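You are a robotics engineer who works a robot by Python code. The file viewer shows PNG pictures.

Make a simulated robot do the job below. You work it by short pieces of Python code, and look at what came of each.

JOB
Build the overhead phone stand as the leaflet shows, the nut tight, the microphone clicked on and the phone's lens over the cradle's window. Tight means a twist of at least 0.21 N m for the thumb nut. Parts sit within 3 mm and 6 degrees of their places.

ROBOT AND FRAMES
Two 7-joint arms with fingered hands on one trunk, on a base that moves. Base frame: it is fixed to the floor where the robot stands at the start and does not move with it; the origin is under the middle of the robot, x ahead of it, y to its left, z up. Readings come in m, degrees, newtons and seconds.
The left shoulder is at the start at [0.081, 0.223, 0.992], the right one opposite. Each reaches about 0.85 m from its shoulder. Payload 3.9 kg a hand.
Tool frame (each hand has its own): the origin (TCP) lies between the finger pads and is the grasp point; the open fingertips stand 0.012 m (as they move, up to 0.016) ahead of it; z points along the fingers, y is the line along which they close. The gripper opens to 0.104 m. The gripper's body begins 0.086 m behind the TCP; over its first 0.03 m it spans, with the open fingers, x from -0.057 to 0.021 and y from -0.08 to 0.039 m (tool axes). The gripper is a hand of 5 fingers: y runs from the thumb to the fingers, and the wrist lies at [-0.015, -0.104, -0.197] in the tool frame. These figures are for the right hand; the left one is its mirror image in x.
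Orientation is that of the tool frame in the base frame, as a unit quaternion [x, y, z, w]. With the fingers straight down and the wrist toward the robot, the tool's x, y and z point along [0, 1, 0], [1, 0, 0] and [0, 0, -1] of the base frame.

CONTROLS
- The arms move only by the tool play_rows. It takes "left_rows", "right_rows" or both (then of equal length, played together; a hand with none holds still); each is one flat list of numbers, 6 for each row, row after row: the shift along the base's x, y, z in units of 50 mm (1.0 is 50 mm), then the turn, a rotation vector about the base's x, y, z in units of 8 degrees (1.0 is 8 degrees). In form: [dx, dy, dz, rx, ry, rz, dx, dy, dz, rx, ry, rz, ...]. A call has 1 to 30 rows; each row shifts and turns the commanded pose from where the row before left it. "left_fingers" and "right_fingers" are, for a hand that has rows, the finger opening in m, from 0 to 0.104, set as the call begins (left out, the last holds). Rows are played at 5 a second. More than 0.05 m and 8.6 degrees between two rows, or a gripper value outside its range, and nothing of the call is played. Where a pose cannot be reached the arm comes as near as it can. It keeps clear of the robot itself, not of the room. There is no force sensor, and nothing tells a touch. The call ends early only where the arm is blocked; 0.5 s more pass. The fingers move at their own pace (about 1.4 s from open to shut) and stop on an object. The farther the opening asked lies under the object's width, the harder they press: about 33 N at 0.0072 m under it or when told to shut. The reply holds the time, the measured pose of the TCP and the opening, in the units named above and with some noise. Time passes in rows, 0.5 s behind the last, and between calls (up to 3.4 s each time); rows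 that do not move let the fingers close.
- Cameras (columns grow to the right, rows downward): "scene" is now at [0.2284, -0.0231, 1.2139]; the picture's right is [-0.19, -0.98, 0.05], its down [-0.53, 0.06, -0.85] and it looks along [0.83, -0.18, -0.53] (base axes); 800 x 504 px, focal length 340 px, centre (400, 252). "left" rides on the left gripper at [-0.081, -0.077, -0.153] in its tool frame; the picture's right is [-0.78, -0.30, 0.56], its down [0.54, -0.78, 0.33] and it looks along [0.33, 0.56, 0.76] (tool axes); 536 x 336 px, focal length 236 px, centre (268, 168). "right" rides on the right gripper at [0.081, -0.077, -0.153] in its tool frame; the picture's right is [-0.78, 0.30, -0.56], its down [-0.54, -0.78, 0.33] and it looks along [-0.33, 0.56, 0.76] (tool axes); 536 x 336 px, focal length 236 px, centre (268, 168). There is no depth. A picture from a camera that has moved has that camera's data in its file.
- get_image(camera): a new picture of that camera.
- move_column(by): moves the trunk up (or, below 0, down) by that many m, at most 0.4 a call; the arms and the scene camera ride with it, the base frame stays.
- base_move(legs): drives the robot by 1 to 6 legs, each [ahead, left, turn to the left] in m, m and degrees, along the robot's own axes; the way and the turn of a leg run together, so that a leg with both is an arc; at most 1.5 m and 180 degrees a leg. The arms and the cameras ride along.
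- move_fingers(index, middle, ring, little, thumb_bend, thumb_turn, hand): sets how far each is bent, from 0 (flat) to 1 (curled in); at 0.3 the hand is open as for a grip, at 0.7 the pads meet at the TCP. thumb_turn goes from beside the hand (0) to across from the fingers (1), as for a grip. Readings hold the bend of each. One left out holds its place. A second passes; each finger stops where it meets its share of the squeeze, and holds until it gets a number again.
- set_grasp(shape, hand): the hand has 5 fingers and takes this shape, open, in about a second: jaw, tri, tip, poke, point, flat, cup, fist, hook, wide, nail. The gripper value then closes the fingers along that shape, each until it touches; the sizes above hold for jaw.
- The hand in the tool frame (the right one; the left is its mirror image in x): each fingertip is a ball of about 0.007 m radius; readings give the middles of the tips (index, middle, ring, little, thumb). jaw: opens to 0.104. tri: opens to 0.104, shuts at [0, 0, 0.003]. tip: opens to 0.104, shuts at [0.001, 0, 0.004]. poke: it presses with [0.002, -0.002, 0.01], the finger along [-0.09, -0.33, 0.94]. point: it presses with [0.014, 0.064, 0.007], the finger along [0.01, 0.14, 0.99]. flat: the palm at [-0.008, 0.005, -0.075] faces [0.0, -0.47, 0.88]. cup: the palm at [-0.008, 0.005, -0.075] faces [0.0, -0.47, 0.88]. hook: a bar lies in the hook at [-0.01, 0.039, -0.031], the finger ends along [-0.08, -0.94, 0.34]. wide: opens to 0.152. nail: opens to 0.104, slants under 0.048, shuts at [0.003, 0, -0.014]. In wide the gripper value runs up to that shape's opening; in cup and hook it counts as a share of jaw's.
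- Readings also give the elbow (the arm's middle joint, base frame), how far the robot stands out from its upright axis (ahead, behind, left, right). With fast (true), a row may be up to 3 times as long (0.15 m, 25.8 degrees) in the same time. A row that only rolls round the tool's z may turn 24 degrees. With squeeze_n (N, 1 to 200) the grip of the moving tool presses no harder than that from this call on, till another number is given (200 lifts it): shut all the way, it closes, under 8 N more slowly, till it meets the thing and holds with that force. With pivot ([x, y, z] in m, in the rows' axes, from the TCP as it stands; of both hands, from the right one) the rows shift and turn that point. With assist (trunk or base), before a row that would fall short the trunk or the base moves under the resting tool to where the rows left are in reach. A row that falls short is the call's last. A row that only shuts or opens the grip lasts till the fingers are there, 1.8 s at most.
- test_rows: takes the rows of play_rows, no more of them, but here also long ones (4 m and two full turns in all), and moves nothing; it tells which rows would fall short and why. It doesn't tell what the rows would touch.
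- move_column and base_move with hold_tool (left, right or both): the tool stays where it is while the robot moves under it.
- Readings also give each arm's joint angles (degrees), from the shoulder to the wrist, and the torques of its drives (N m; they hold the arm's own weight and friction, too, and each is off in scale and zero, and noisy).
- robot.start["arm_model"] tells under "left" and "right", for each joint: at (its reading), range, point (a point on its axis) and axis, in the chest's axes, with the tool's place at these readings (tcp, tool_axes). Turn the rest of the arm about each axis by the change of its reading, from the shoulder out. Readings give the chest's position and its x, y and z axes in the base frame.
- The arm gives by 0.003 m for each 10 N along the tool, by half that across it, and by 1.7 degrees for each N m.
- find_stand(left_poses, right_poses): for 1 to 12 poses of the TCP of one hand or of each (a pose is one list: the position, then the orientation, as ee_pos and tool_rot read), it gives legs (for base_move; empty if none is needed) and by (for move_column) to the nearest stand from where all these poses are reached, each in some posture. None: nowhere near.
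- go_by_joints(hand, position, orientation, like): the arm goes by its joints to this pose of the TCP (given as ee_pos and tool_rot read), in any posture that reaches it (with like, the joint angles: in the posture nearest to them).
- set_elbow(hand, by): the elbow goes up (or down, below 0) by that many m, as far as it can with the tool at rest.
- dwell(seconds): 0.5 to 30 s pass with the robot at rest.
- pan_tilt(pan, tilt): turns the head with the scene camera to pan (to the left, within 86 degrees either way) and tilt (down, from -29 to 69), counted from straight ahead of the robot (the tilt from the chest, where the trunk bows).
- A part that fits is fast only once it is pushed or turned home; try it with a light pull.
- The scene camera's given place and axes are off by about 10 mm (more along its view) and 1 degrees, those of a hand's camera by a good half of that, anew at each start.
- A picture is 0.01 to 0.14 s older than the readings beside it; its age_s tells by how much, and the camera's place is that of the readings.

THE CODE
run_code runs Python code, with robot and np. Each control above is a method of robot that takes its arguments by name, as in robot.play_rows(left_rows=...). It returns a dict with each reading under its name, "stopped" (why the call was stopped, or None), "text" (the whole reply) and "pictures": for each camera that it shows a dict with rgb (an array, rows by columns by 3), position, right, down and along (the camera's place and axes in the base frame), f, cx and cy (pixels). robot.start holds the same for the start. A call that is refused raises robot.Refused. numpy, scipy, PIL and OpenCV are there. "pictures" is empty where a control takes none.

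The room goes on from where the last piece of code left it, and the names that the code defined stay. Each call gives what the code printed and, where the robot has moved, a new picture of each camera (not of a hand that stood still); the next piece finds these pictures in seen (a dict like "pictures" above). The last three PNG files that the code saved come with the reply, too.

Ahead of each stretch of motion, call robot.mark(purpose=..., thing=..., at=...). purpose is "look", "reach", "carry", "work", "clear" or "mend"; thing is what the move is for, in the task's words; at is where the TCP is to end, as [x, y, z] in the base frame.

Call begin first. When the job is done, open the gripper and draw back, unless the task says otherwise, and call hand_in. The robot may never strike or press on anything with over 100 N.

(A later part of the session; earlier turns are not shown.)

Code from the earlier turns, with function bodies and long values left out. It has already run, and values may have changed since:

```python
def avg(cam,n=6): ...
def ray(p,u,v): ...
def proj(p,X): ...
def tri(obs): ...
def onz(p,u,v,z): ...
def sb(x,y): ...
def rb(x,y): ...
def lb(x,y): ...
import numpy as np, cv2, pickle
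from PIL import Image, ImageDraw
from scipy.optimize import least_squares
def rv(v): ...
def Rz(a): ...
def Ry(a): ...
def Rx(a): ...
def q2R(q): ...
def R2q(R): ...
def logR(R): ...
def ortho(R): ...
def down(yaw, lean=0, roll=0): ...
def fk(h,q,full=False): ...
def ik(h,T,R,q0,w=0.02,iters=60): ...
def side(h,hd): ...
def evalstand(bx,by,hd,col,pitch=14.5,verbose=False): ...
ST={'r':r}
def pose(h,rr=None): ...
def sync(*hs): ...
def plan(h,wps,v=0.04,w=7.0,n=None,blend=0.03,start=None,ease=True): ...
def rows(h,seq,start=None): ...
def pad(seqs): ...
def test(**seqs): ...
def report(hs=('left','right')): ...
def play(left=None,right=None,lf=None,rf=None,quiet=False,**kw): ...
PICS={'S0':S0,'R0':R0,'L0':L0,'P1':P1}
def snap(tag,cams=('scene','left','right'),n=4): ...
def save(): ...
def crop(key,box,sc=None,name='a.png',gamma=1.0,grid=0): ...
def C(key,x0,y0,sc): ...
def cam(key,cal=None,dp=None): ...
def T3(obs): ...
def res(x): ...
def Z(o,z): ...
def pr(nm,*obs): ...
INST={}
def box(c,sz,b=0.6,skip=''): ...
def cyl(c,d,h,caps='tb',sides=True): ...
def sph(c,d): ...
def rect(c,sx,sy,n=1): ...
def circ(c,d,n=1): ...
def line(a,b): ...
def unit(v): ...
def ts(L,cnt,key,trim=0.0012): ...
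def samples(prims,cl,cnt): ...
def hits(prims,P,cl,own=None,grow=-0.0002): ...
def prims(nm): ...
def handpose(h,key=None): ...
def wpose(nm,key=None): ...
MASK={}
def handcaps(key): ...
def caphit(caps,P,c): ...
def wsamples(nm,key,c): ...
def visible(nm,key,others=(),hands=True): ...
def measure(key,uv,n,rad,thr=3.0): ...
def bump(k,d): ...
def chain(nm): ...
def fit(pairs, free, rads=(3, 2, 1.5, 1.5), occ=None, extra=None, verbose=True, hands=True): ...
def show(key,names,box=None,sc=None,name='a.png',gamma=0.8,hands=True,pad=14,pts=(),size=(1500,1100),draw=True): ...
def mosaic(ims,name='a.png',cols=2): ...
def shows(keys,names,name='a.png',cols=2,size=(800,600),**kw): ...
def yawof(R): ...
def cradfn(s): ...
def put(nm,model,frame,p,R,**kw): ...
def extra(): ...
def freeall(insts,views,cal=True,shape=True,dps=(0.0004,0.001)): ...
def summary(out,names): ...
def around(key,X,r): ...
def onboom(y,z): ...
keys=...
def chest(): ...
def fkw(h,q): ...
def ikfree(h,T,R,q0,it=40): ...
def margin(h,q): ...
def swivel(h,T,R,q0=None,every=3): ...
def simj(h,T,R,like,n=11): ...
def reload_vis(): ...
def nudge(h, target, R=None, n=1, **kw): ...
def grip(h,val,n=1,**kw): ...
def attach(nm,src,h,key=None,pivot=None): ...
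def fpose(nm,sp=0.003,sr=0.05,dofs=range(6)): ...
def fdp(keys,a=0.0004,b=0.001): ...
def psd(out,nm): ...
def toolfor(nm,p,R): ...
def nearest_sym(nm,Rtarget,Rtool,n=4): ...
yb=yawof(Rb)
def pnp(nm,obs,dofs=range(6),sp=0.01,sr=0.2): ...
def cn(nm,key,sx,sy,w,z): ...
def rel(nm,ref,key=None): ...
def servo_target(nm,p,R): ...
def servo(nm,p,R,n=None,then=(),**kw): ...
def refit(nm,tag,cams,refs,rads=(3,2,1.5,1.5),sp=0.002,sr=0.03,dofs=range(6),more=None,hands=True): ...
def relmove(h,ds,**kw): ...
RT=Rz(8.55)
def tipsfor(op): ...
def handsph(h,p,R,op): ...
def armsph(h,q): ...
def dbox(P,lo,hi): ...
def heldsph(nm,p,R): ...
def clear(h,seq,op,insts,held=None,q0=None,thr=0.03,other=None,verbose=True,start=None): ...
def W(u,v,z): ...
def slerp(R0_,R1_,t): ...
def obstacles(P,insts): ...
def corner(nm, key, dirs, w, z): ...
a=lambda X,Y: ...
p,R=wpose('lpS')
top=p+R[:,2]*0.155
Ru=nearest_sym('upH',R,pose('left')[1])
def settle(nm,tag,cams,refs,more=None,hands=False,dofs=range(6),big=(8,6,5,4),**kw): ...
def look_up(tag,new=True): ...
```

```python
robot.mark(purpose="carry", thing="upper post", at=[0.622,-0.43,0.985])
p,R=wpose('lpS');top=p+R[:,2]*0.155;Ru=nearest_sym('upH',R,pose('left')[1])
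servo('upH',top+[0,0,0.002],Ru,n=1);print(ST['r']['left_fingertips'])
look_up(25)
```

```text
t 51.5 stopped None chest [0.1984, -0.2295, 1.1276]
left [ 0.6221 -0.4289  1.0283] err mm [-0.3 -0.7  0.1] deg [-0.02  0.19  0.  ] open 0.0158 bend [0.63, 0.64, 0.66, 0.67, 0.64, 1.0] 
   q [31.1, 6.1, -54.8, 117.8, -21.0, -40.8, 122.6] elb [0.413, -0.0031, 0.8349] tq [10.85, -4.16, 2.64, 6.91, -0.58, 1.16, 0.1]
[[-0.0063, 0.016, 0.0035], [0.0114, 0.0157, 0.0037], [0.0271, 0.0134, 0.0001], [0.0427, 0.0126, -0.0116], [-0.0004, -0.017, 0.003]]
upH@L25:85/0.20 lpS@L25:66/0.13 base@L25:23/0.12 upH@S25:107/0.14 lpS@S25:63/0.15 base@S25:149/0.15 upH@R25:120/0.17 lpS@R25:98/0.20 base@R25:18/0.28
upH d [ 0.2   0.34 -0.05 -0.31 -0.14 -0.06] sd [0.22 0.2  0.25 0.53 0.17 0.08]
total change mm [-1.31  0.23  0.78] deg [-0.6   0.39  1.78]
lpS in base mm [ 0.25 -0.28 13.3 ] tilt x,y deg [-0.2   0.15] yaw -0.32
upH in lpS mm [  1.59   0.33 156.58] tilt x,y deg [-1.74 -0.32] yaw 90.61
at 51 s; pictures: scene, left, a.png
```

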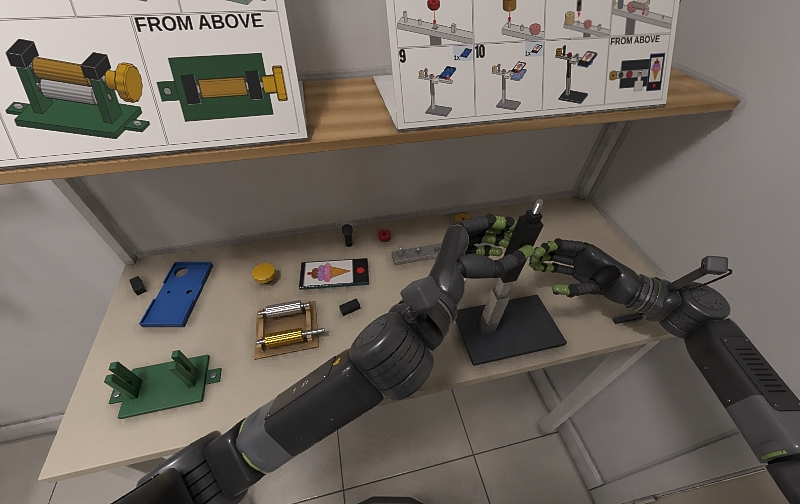

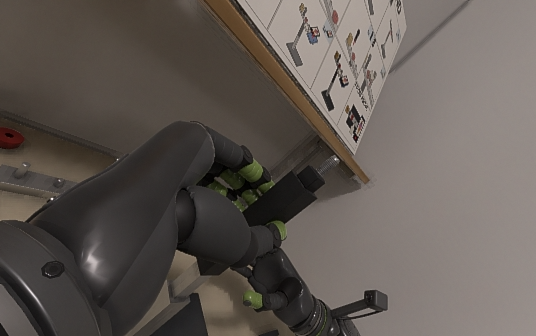

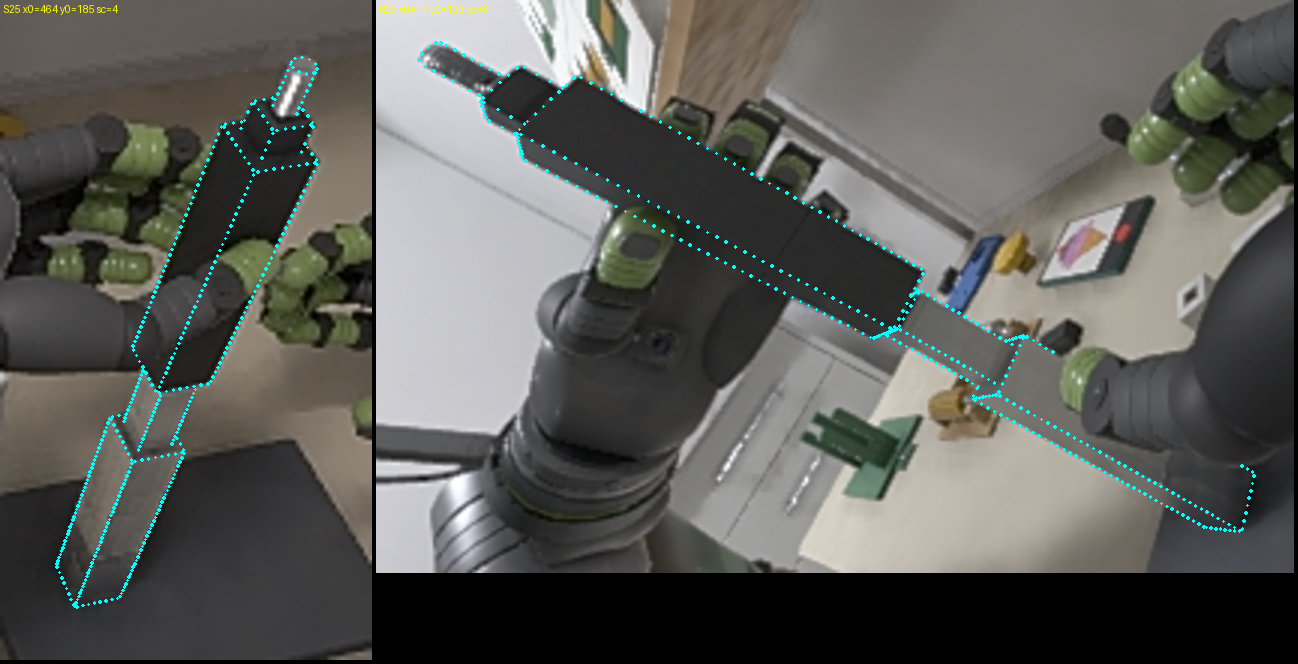

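```python
p,R=wpose('lpS');top=p+R[:,2]*0.155;Ru=nearest_sym('upH',R,pose('left')[1])
servo('upH',top+[-0.0006,0,0.0],Ru,n=1,then=[(0,0,-0.004)]);print(ST['r']['left_fingertips'])
look_up(26)
```

```text
t 52.4 stopped None chest [0.1982, -0.2296, 1.128]
left [ 0.6234 -0.4284  1.0228] err mm [ 0.8 -0.5  0.1] deg [ 0.22 -0.01  0.14] open 0.0164 bend [0.63, 0.64, 0.66, 0.67, 0.64, 1.0] 
   q [31.1, 6.6, -55.2, 117.5, -20.4, -40.8, 124.1] elb [0.4155, -0.0009, 0.8391] tq [10.57, -3.2, 2.5, 7.4, -0.53, 1.11, 0.05]
[[-0.0063, 0.016, 0.0035], [0.0114, 0.0157, 0.0037], [0.0271, 0.0134, 0.0001], [0.0427, 0.0126, -0.0116], [-0.0003, -0.0159, 0.003]]
upH@L26:83/0.23 lpS@L26:72/0.11 base@L26:26/0.13 upH@S26:106/0.15 lpS@S26:59/0.15 base@S26:150/0.15 upH@R26:121/0.16 lpS@R26:93/0.15 base@R26:18/0.40
upH d [ 0.32  0.24  0.13 -0.16  0.08 -0.02] sd [0.22 0.21 0.25 0.52 0.17 0.08]
total change mm [-0.13 -0.57  0.15] deg [-0.13 -0.05 -0.37]
lpS in base mm [ 0.24 -0.3  13.49] tilt x,y deg [-0.22  0.13] yaw -0.29
upH in lpS mm [ -0.17   0.29 150.85] tilt x,y deg [ 0.16 -0.12] yaw 90.22
at 52 s; pictures: scene, left, a.png
```

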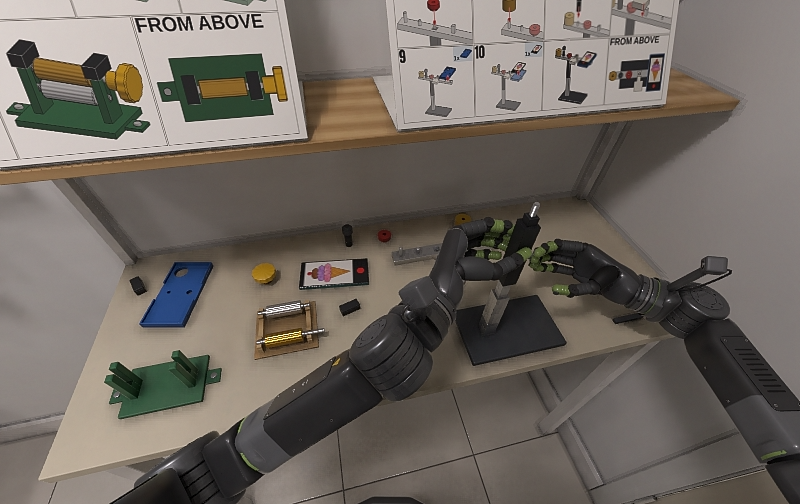

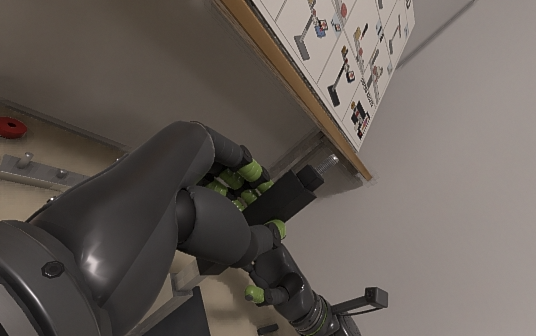

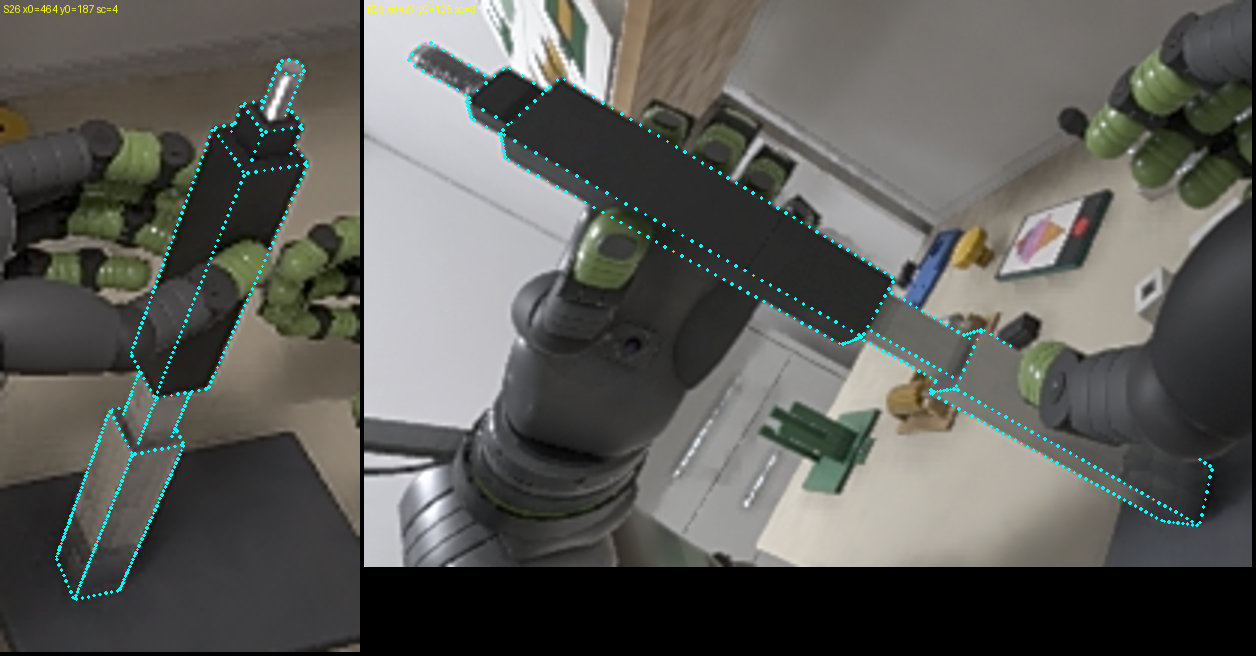

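```python
def wrench(h,r1,r0):
    # outside force on the tool from the change of the joint torques between two readings
    q=r1[h+'_joint angles'];pc,Rc=chest();t,R,pts,axs=fk(h,q,True);J=np.vstack([np.cross(axs,t-pts).T,axs.T])
    d=np.array(r1[h+'_joint torques'])-np.array(r0[h+'_joint torques']);sg=np.array([.5,.5,.3,.3,.06,.06,.04])
    A=J.T/sg[:,None];pri=np.diag([1/30]*3+[1/0.3]*3);x=np.linalg.lstsq(np.vstack([A,pri]),np.r_[-d/sg,np.zeros(6)],rcond=None)[0]
    return (Rc@x[:3]).round(1),(Rc@x[3:]).round(2)
r0_=ST['r']
robot.mark(purpose="work", thing="upper post", at=[0.623,-0.428,0.985])
relmove('left',[(0,0,-0.006),(0,0,-0.008),(0,0,-0.008),(0,0,-0.008),(0,0,-0.006),(0,0,-0.0035)]);print(ST['r']['left_fingertips'],wrench('left',ST['r'],r0_))
look_up(27)
mosaic([crop('R27',(60,150,300,300),6,None,0.7)],'b.png')
```

```text
t 54.2 stopped None chest [0.1961, -0.2291, 1.1276]
left [ 0.6233 -0.4294  0.987 ] err mm [ 0.7 -1.5  3.8] deg [-0.17 -0.21  0.16] open 0.0169 bend [0.63, 0.64, 0.66, 0.67, 0.64, 1.0] 
   q [26.0, 7.1, -54.6, 113.9, -25.9, -33.6, 126.4] elb [0.3903, 0.0045, 0.8235] tq [7.66, -0.93, 0.35, 4.94, -0.1, -0.04, -0.14]
[[-0.0069, 0.0153, 0.0038], [0.0114, 0.0157, 0.0037], [0.0271, 0.0138, -0.0007], [0.0427, 0.0126, -0.0116], [0.0, -0.0151, 0.0031]] (array([ 2.9, -0.9,  6.6]), array([-0.09, -0.21, -0.35]))
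upH@L27:81/0.25 lpS@L27:66/0.12 base@L27:29/0.08 upH@S27:99/0.14 lpS@S27:39/0.14 base@S27:142/0.15 upH@R27:122/0.16 lpS@R27:64/0.13 base@R27:18/0.44
upH d [ 0.38  0.27 -0.25 -0.24 -0.26 -0.12] sd [0.22 0.2  0.25 0.54 0.18 0.09]
total change mm [-0.17 -0.1  -1.13] deg [0.1  0.15 0.12]
lpS in base mm [ 0.05 -0.33 13.66] tilt x,y deg [-0.28  0.13] yaw -0.08
upH in lpS mm [ -0.02   0.23 115.05] tilt x,y deg [-0.03  0.14] yaw 89.96
at 54 s; pictures: scene, left, a.png, b.png
```

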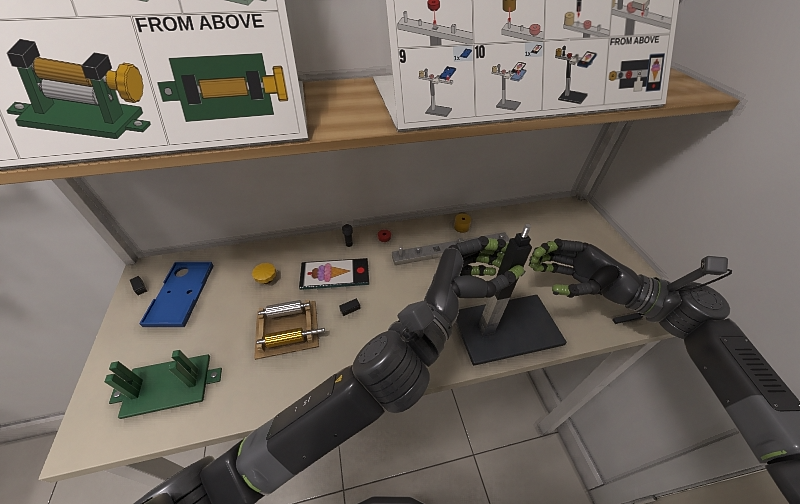

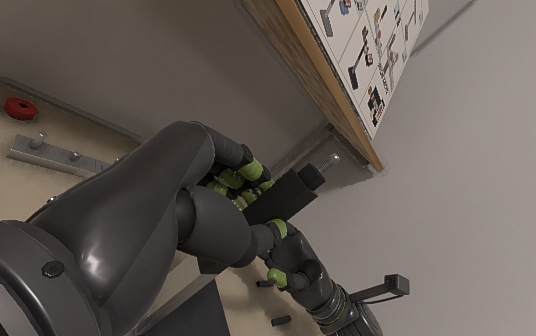

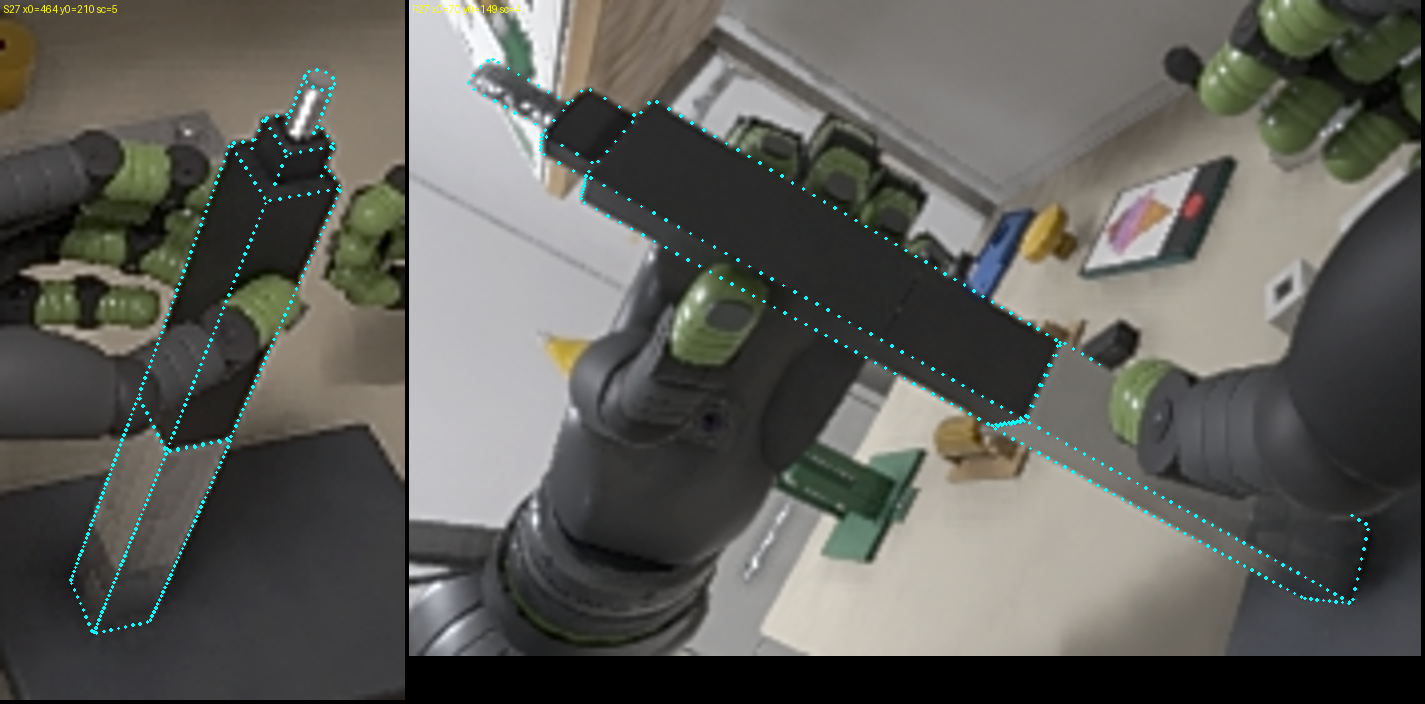

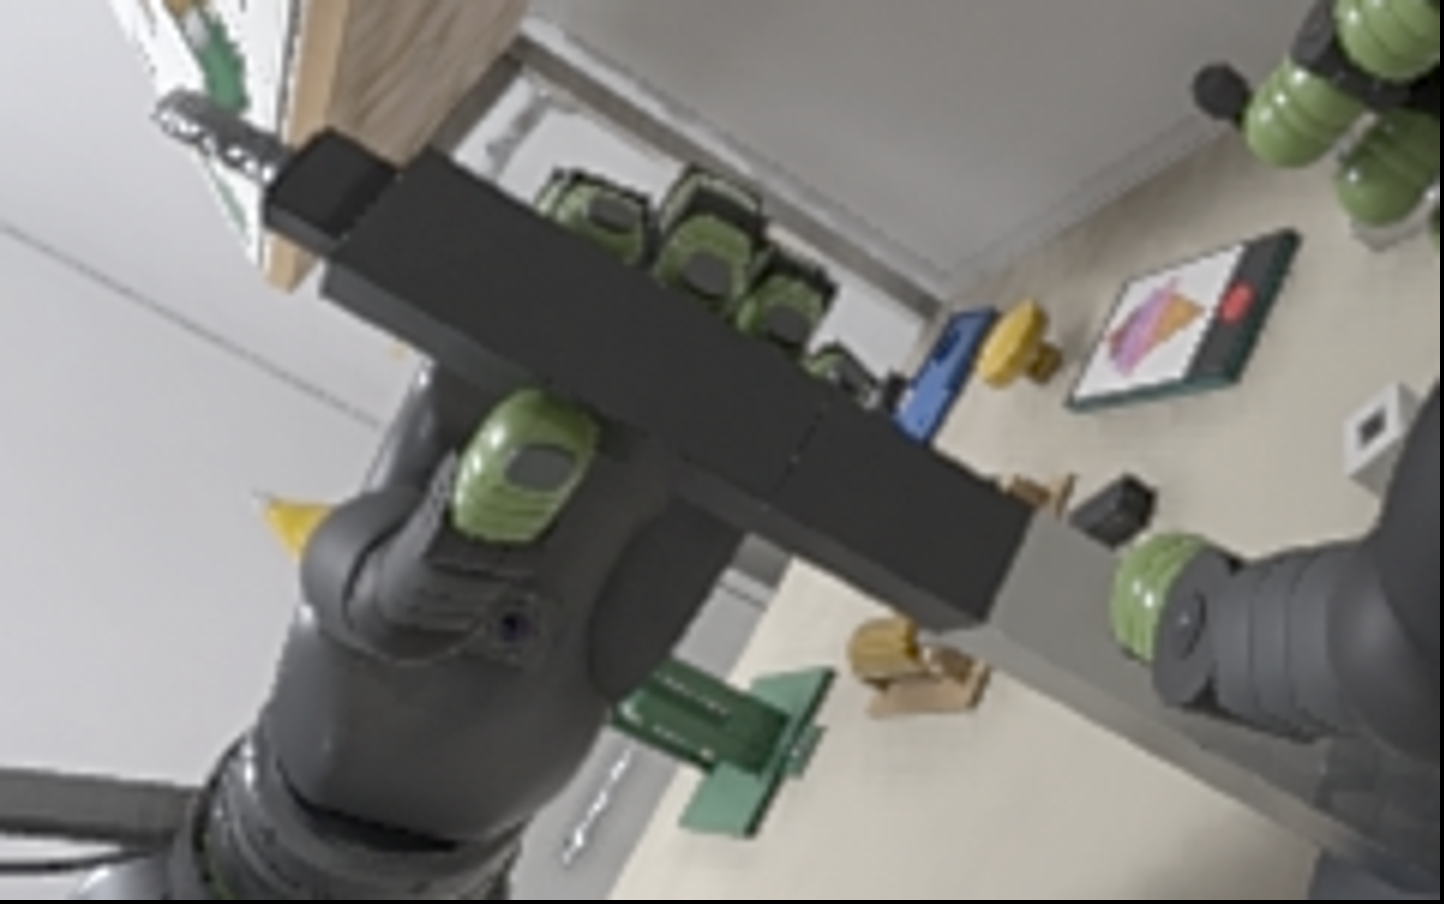

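```python
robot.mark(purpose="clear", thing="upper post", at=[0.623,-0.429,0.987])
relmove('left',[(0,0,0.001),(0,0,0.0025),(0,0,0)],lf=0.04)
robot.mark(purpose="reach", thing="boom", at=[0.842,-0.41,0.795])
r=ST['r']=robot.set_grasp(shape='tri',hand='right');print(r['right_fingertips'],r['right_bend'],r['right_opening'])
snap(28);save();crop('L28',(200,200,420,336),6,'a.png',0.7)
```

```text
t 55.3 stopped None chest [0.1964, -0.2294, 1.1275]
left [ 0.6228 -0.4282  0.9878] err mm [ 0.2 -0.3  1.1] deg [ 0.22 -0.01  0.14] open 0.0361 bend [0.55, 0.55, 0.55, 0.56, 0.55, 1.0] 
   q [26.4, 7.2, -54.8, 114.3, -25.3, -34.4, 126.0] elb [0.3881, 0.0039, 0.8253] tq [10.16, -3.74, 1.87, 7.34, -0.44, 0.9, 0.02]
[[0.0086, 0.0575, 0.0037], [-0.0091, 0.058, 0.004], [-0.025, -0.0072, -0.0534], [-0.0369, -0.0094, -0.0571], [0.0005, -0.0589, 0.0016]] [0.31, 0.31, 0.93, 0.93, 0.3, 0.97] 0.1031
at 56 s; pictures: scene, right, left, a.png
```

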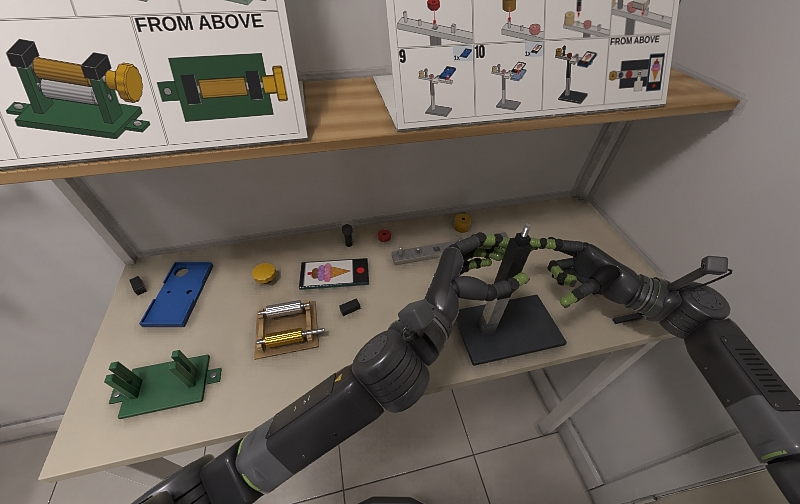

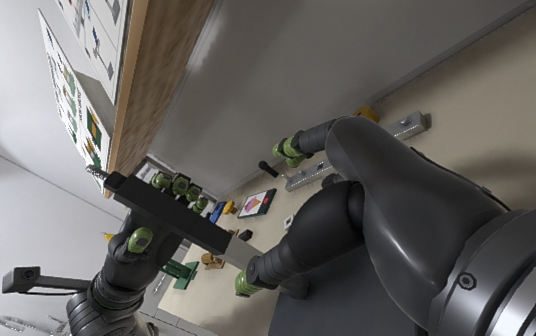

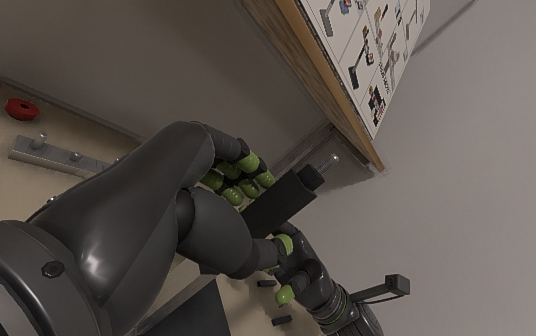

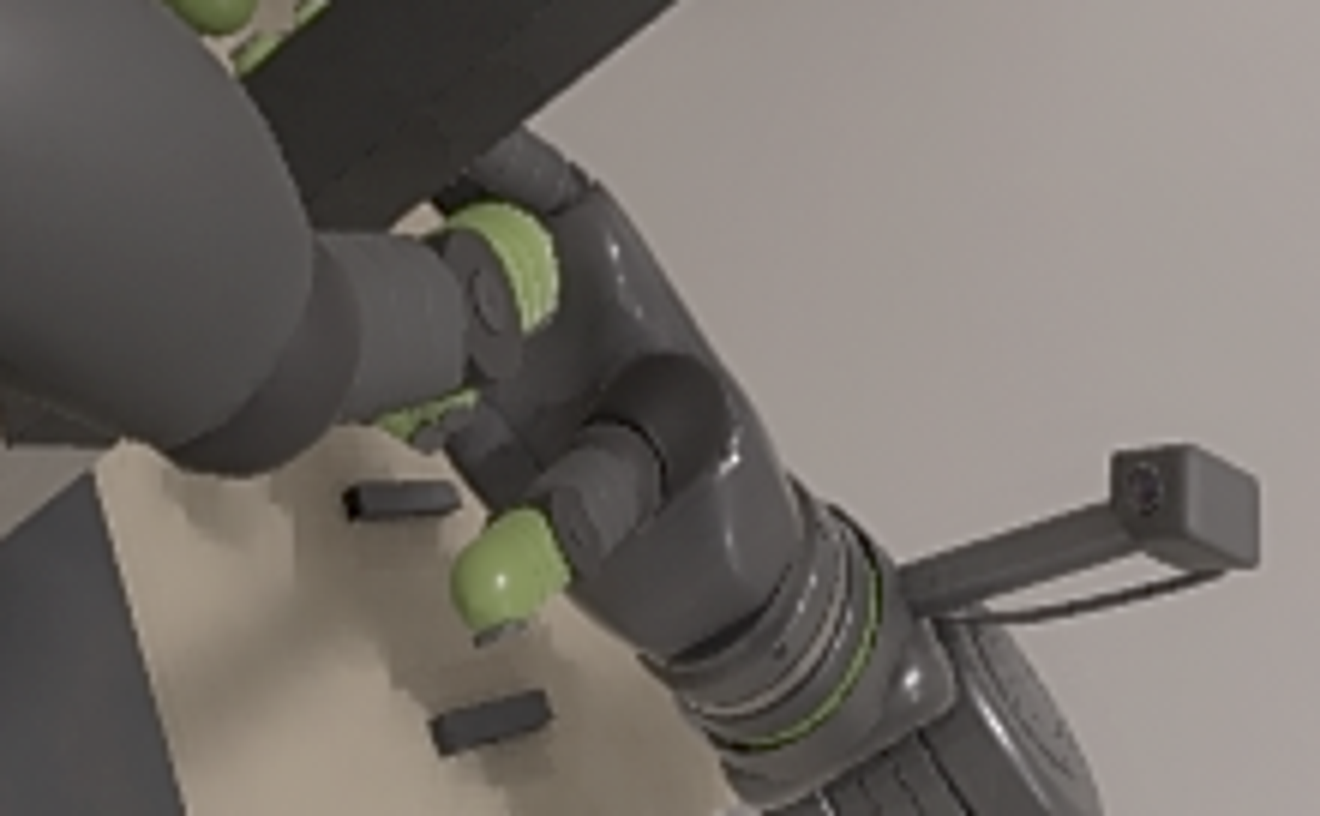

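```python
def vline(key,box,rows_,dark=True):
    g=PICS[key]['rgb'].astype(float).mean(2);out=[]
    for v in rows_:
        u0=int(np.interp(v,[box[1],box[3]],[box[0],box[2]]));s_=g[v-2:v+3,u0-8:u0+9].mean(0);i=s_.argmin();out.append((u0-8+i+0.5,v+0.5))
    return out
crop('S2',(560,0,720,440),2,'a.png');crop('S5',(560,0,740,420),2,'b.png');crop('L2',(260,120,420,336),5,'c.png')
o1=vline('S2',(654,10,626,200),range(10,170,20));o2=vline('S5',(657,10,626,150),range(10,130,20));o3=vline('S3',(327,10,317,85),range(10,70,15));o4=vline('S4',(256,10,250,100),range(10,90,20))
print(o1,o2,o3,o4)
def f(x):
    out=[]
    for k,o in(('S2',o1),('S5',o2),('S3',o3),('S4',o4)):
        for u,v in o:
            c,d=ray(cam(k),u,v);n=np.array([d[1],-d[0]]);n/=np.linalg.norm(n);out.append(n@(x-c[:2]))
    return np.array(out)*1e3
sol=least_squares(f,[1.03,-0.8],loss='soft_l1');print(sol.x,np.r_[sol.x,0]@RT,sol.fun.round(1))
print('skirting',[(onz(cam('R2'),u/3,v/3,0)@RT).round(3) for u,v in[(145,192),(478,378),(718,515)]],[(onz(cam('L2'),u,v,0)@RT).round(3) for u,v in[(303,200),(301,300)]])
```

```text
[(np.float64(654.5), 10.5), (np.float64(651.5), 30.5), (np.float64(648.5), 50.5), (np.float64(645.5), 70.5), (np.float64(642.5), 90.5), (np.float64(639.5), 110.5), (np.float64(636.5), 130.5), (np.float64(633.5), 150.5)] [(np.float64(654.5), 10.5), (np.float64(649.5), 30.5), (np.float64(645.5), 50.5), (np.float64(641.5), 70.5), (np.float64(637.5), 90.5), (np.float64(633.5), 110.5)] [(np.float64(325.5), 10.5), (np.float64(323.5), 25.5), (np.float64(321.5), 40.5), (np.float64(319.5), 55.5)] [(np.float64(254.5), 10.5), (np.float64(252.5), 30.5), (np.float64(251.5), 50.5), (np.float64(250.5), 70.5)]
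[ 1.035  -0.8119] [ 0.9028 -0.9568  0.    ] [-0.7 -0.6 -0.4 -0.2  0.   0.2  0.4  0.6 -0.6  0.7  0.4  0.2 -0.  -0.3 -0.   0.1  0.2  0.3 -0.4  0.7  0.  -0.6]
skirting [array([0.896, 0.28 , 0.   ]), array([ 0.898, -0.174,  0.   ]), array([ 0.895, -0.62 ,  0.   ])] [array([0.898, 0.007, 0.   ]), array([0.896, 0.467, 0.   ])]
at 56 s; pictures: a.png, b.png, c.png
```

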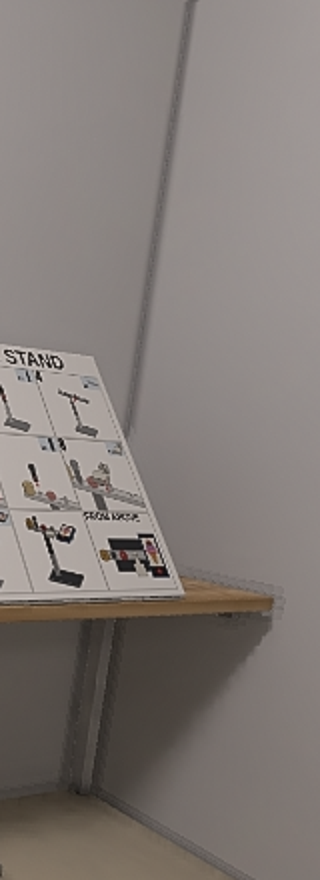

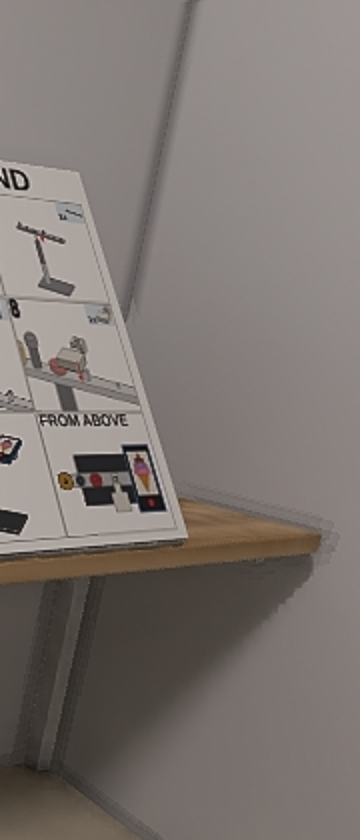

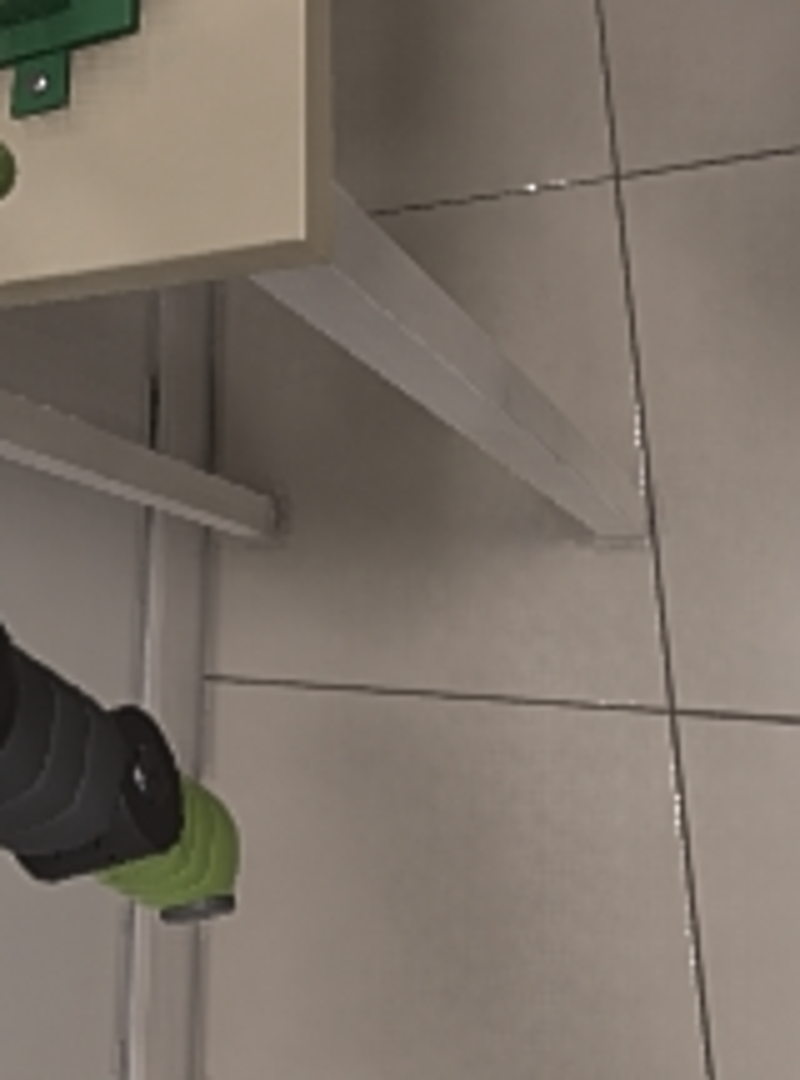

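```python
SHAPE={'left':'jaw','right':'tri'}
def handsph(h,p,R,op,shape=None):
    shape=shape or SHAPE[h];m=np.array([-1 if h=='left' else 1,1,1]);tips=tipsfor(op);cs=[]
    if shape in('tri','tip'):tips[0,0]=0.009 if shape=='tri' else 0.001;tips[1,0]=-0.009
    for i,bx in enumerate([0.012,-0.010,-0.029,-0.046]):
        b=np.array([bx,0.026,-0.085]);t=tips[i];k1=np.array([(bx+t[0])/2,0.033+0.35*(t[1]-0.007),-0.045]);k2=np.array([t[0],0.35*k1[1]+0.65*t[1]+0.002,t[2]-0.02])
        if (shape=='tri' and i>=2) or (shape=='tip' and i>=1):
            k1=np.array([bx,0.022,-0.042]);k2=np.array([bx+0.003,-0.003,-0.036]);t=np.array([bx+0.005,-0.008,-0.054])
        cs+=[('fing',b,k1,0.0115),('fing',k1,k2,0.0095),('tip',k2,t,0.0075)]
    t=tips[4];b=np.array([0,-0.025,-0.1]);k=np.array([0,-0.03+0.5*(t[1]+0.008),-0.045]);cs+=[('thumb',b,k,0.017),('ttip',k,t,0.0085)]
    for bx in(0.003,-0.038):cs+=[('palm',np.array([bx,0.02,-0.09]),np.array([bx*0.6-0.006,-0.05,-0.135]),0.021)]
    cs+=[('wrist',np.array([-0.015,-0.065,-0.145]),np.array([-0.015,-0.104,-0.197]),0.04),('wrist',np.array([-0.015,-0.104,-0.197]),np.array([-0.015,-0.104,-0.197]),0.055),('cam',np.array([0.087,-0.085,-0.163]),np.array([0.087,-0.09,-0.17]),0.026)]
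    out=[]
    for n,a,b,r_ in cs:
        for t in np.linspace(0,1,max(1,int(np.linalg.norm(b-a)/r_*1.3)+2)):out.append((n,p+R@((a+(b-a)*t)*m),r_))
    return out
def drawsph(key,h,box,sc,shape=None,op=None):
    st=PICS[key]['st'];c=cam(key);im=crop(key,box,sc,None,0.7);d=ImageDraw.Draw(im)
    for n,P,r_ in handsph(h,*handpose(h,key),op or st[h+'_opening'],shape or st[h+'_shape']):
        z=(P-c['position'])@c['along'];u,v=(proj(c,P)-box[:2])*sc;rr=r_/z*c['f']*sc;d.ellipse([u-rr,v-rr,u+rr,v+rr],outline=(0,255,255))
    return im
mosaic([drawsph('S28','right',(520,220,760,350),5),drawsph('S15','right',(520,220,760,350),5)],'a.png',1)
mosaic([drawsph('S28','left',(370,220,540,420),5),drawsph('S15','left',(70,195,270,345),4)],'b.png')
```

```text
at 56 s; pictures: a.png, b.png
```

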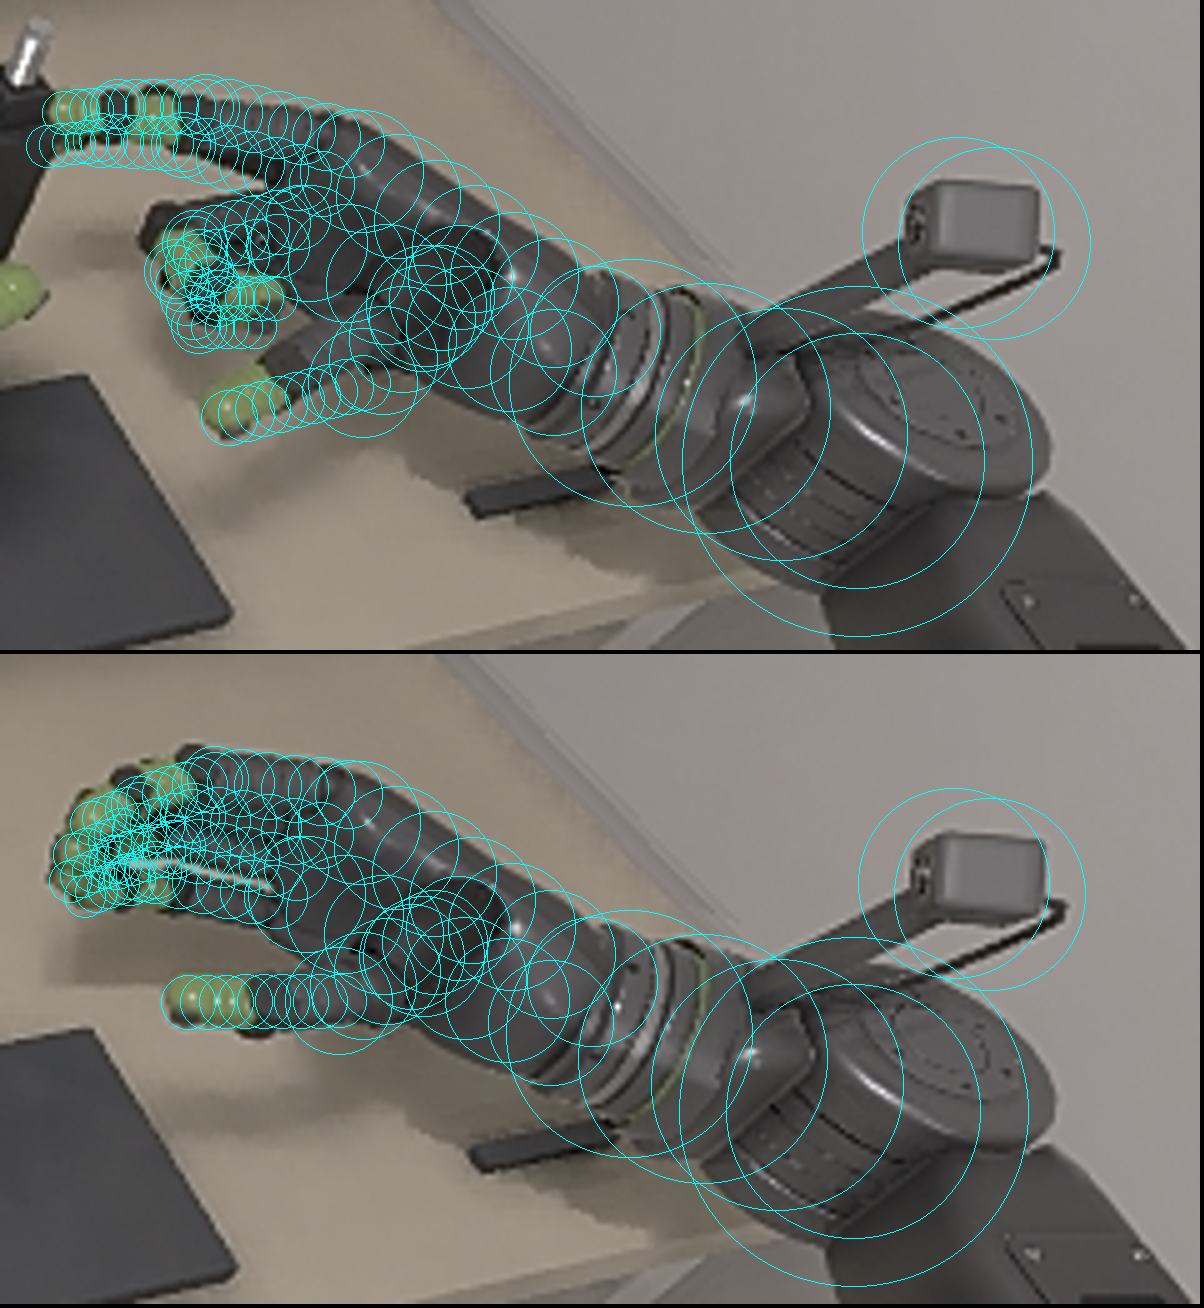

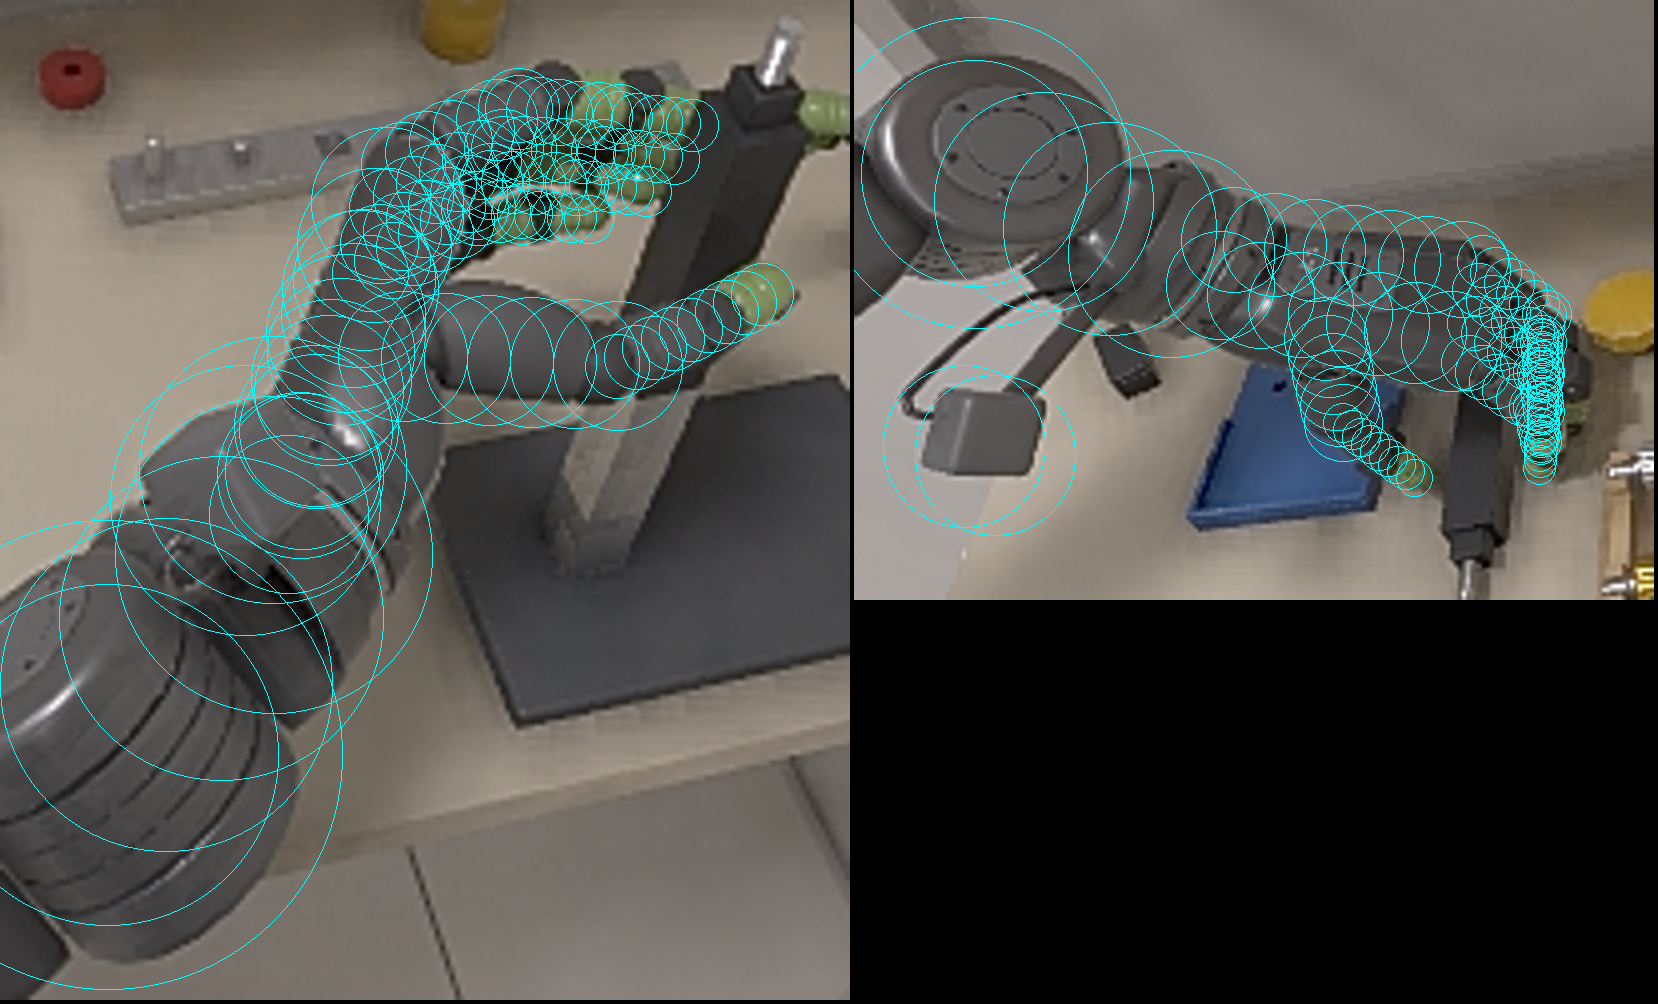

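```python
def handsph(h,p,R,op,shape=None):
    shape=shape or SHAPE[h];m=np.array([-1 if h=='left' else 1,1,1]);tips=tipsfor(op);cs=[]
    if shape in('tri','tip'):tips[0,0]=0.009 if shape=='tri' else 0.001;tips[1,0]=-0.009
    for i,bx in enumerate([0.012,-0.010,-0.029,-0.046]):
        b=np.array([bx,0.026,-0.085]);t=tips[i];k1=np.array([(bx+t[0])/2,0.040+0.3*(t[1]-0.007),-0.04]);k2=np.array([t[0],0.5*k1[1]+0.5*t[1]+0.003,t[2]-0.017])
        if (shape=='tri' and i>=2) or (shape=='tip' and i>=1):
            k1=np.array([bx,0.024,-0.036]);k2=np.array([bx+0.003,-0.003,-0.034]);t=np.array([bx+0.005,-0.008,-0.054])
        cs+=[('fing',b,k1,0.0115),('fing',k1,k2,0.0095),('tip',k2,t,0.0075)]
    t=tips[4];b=np.array([0,-0.025,-0.1]);k=np.array([0,-0.03+0.45*(t[1]+0.008),-0.045]);cs+=[('thumb',b,k,0.016),('ttip',k,t,0.009)]
    for bx in(0.003,-0.038):cs+=[('palm',np.array([bx,0.02,-0.09]),np.array([bx*0.6-0.006,-0.05,-0.135]),0.021)]
    cs+=[('wrist',np.array([-0.015,-0.065,-0.145]),np.array([-0.015,-0.104,-0.197]),0.038),('wrist',np.array([-0.015,-0.104,-0.197]),np.array([-0.015,-0.104,-0.197]),0.060),('cam',np.array([0.087,-0.085,-0.163]),np.array([0.087,-0.09,-0.17]),0.024)]
    out=[]
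    for n,a,b,r_ in cs:
        for t in np.linspace(0,1,max(1,int(np.linalg.norm(b-a)/r_*1.3)+2)):out.append((n,p+R@((a+(b-a)*t)*m),r_))
    return out
_ob2=obstacles
def obstacles(P,insts):
    o=_ob2(P,insts);U=P@RT;o['back']=0.903-U[:,0];o['rwall']=U[:,1]+0.945;return o
def evalstand(bx,by,hd,verbose=False):
    Rc=Rz(hd)@Ry(4.65);pc=np.array([bx,by,0])+Rz(hd)@np.array([-0.004,0.002,1.127]);out=[]
    for h,nm,T,R in keys:
        best=None
        for q0 in ([[20,40,-15,90,130,-60,0]] if h=='right' else [[70,50,-80,90,60,-60,20],[100,20,-80,80,80,-70,0]]):
            q,e,m=ik(h,Rc.T@(np.array(T)-pc),Rc.T@R,q0)
            sc=m if e<0.003 else -e*1000
            if best is None or sc>best[0]:best=(sc,q)
        out.append(f'{nm}:{best[0]:.0f}')
        if verbose:
            pts=fk(h,best[1],True)[2];print(h,nm,round(best[0]),best[1].round(),'elbow uv',((pc+Rc@pts[3])@RT).round(2))
    return ' '.join(out)
B=wpose('base')[0]
keys=[('right','hold',onboom(0,0.20),side('right',yb+90)),('right','holdlow',onboom(0,0.10),side('right',yb+90)),
('left','boom',[0.842,-0.41,0.792],down(9.6)),('left','bpl',onboom(-0.037,0.29),down(yb)),
('left','nut',[0.891,-0.26,0.792],down(-22,4)),('left','n40',onboom(0,0.27),down(40)),('left','n-130',onboom(0,0.27),down(-130)),
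('left','wt',[0.916,-0.449,0.80],down(-25,5)),('left','wtp',onboom(0.083,0.30),down(-25,5)),('left','mic',[0.875,-0.1775,0.82],down(-10,5)),('left','micp',onboom(0.043,0.33),down(yb,5)),
('left','lampa',[0.735,-0.373,0.795],down(36.5)),('left','lampb',onboom(-0.055,0.30),down(yb-90)),
('left','crad',[0.758,0.146,0.792],down(-88)),('left','cradp',onboom(-0.137,0.29),down(yb-90)),('left','phone',[0.786,-0.15,0.792],down(1.5))]
for c in [(0.2013,-0.2287,-4.5),(0.22,-0.33,-25),(0.22,-0.36,-15),(0.25,-0.33,-20),(0.20,-0.33,-35)]:print(c,evalstand(*c))
evalstand(0.22,-0.33,-25,True)
```

```text
(0.2013, -0.2287, -4.5) hold:40 holdlow:47 boom:-142 bpl:1 nut:32 n40:-35 n-130:12 wt:-113 wtp:32 mic:46 micp:15 lampa:6 lampb:13 crad:30 cradp:-69 phone:44
(0.22, -0.33, -25) hold:43 holdlow:38 boom:32 bpl:18 nut:52 n40:15 n-130:31 wt:52 wtp:6 mic:42 micp:14 lampa:11 lampb:37 crad:19 cradp:42 phone:26
(0.22, -0.36, -15) hold:34 holdlow:43 boom:36 bpl:21 nut:61 n40:16 n-130:28 wt:41 wtp:9 mic:51 micp:18 lampa:13 lampb:41 crad:19 cradp:37 phone:34
(0.25, -0.33, -20) hold:33 holdlow:44 boom:30 bpl:20 nut:49 n40:16 n-130:32 wt:47 wtp:5 mic:39 micp:16 lampa:11 lampb:36 crad:25 cradp:38 phone:24
(0.2, -0.33, -35) hold:31 holdlow:27 boom:32 bpl:15 nut:48 n40:13 n-130:31 wt:62 wtp:2 mic:39 micp:10 lampa:10 lampb:31 crad:11 cradp:40 phone:24
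right hold 43 [ 36.  20. -36. 100. 106. -50.  30.] elbow uv [ 0.17 -0.74  0.87]
right holdlow 38 [ 27.  15. -33.  88. 108. -56.  11.] elbow uv [ 0.15 -0.7   0.84]
left boom 32 [ 78.  30. -89.  84.  39. -83.  95.] elbow uv [ 0.64 -0.22  1.04]
left bpl 18 [ 133.   16. -104.  108.   92.  -97.  119.] elbow uv [ 0.57 -0.27  1.32]
left nut 52 [ 67.  59. -77.  92.  45. -48.  50.] elbow uv [ 0.61 -0.05  1.04]
left n40 15 [ 138.   11. -114.  105.  108. -100.  145.] elbow uv [ 0.55 -0.29  1.34]
left n-130 31 [ 95.  38. -68.  99. 118. -84. -39.] elbow uv [ 0.65 -0.18  1.13]
left wt 52 [ 74.  29. -78.  68.  42. -53.  50.] elbow uv [ 0.63 -0.22  1.02]
left wtp 6 [126.  50. -86. 138.  82. -92.  88.] elbow uv [ 0.62 -0.1   1.24]
left mic 42 [ 67.  72. -77. 102.  42. -53.  62.] elbow uv [0.58 0.   1.07]
left micp 14 [ 142.   27. -102.  122.   95. -101.  119.] elbow uv [ 0.57 -0.19  1.34]
left lampa 11 [  84.   30. -101.  101.   52. -104.  136.] elbow uv [ 0.64 -0.23  1.07]
left lampb 37 [103.  35. -71. 107.  92. -75.  19.] elbow uv [ 0.65 -0.2   1.17]
left crad 19 [  46.   88.  -71.   49.  145.  -81. -117.] elbow uv [0.52 0.07 1.1 ]
left cradp 42 [102.  21. -74.  93.  87. -73.  17.] elbow uv [ 0.64 -0.27  1.17]
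left phone 26 [ 62.  79. -80. 118.  35. -63.  82.] elbow uv [0.56 0.04 1.08]
at 56 s; pictures: none, as the robot has not moved
```

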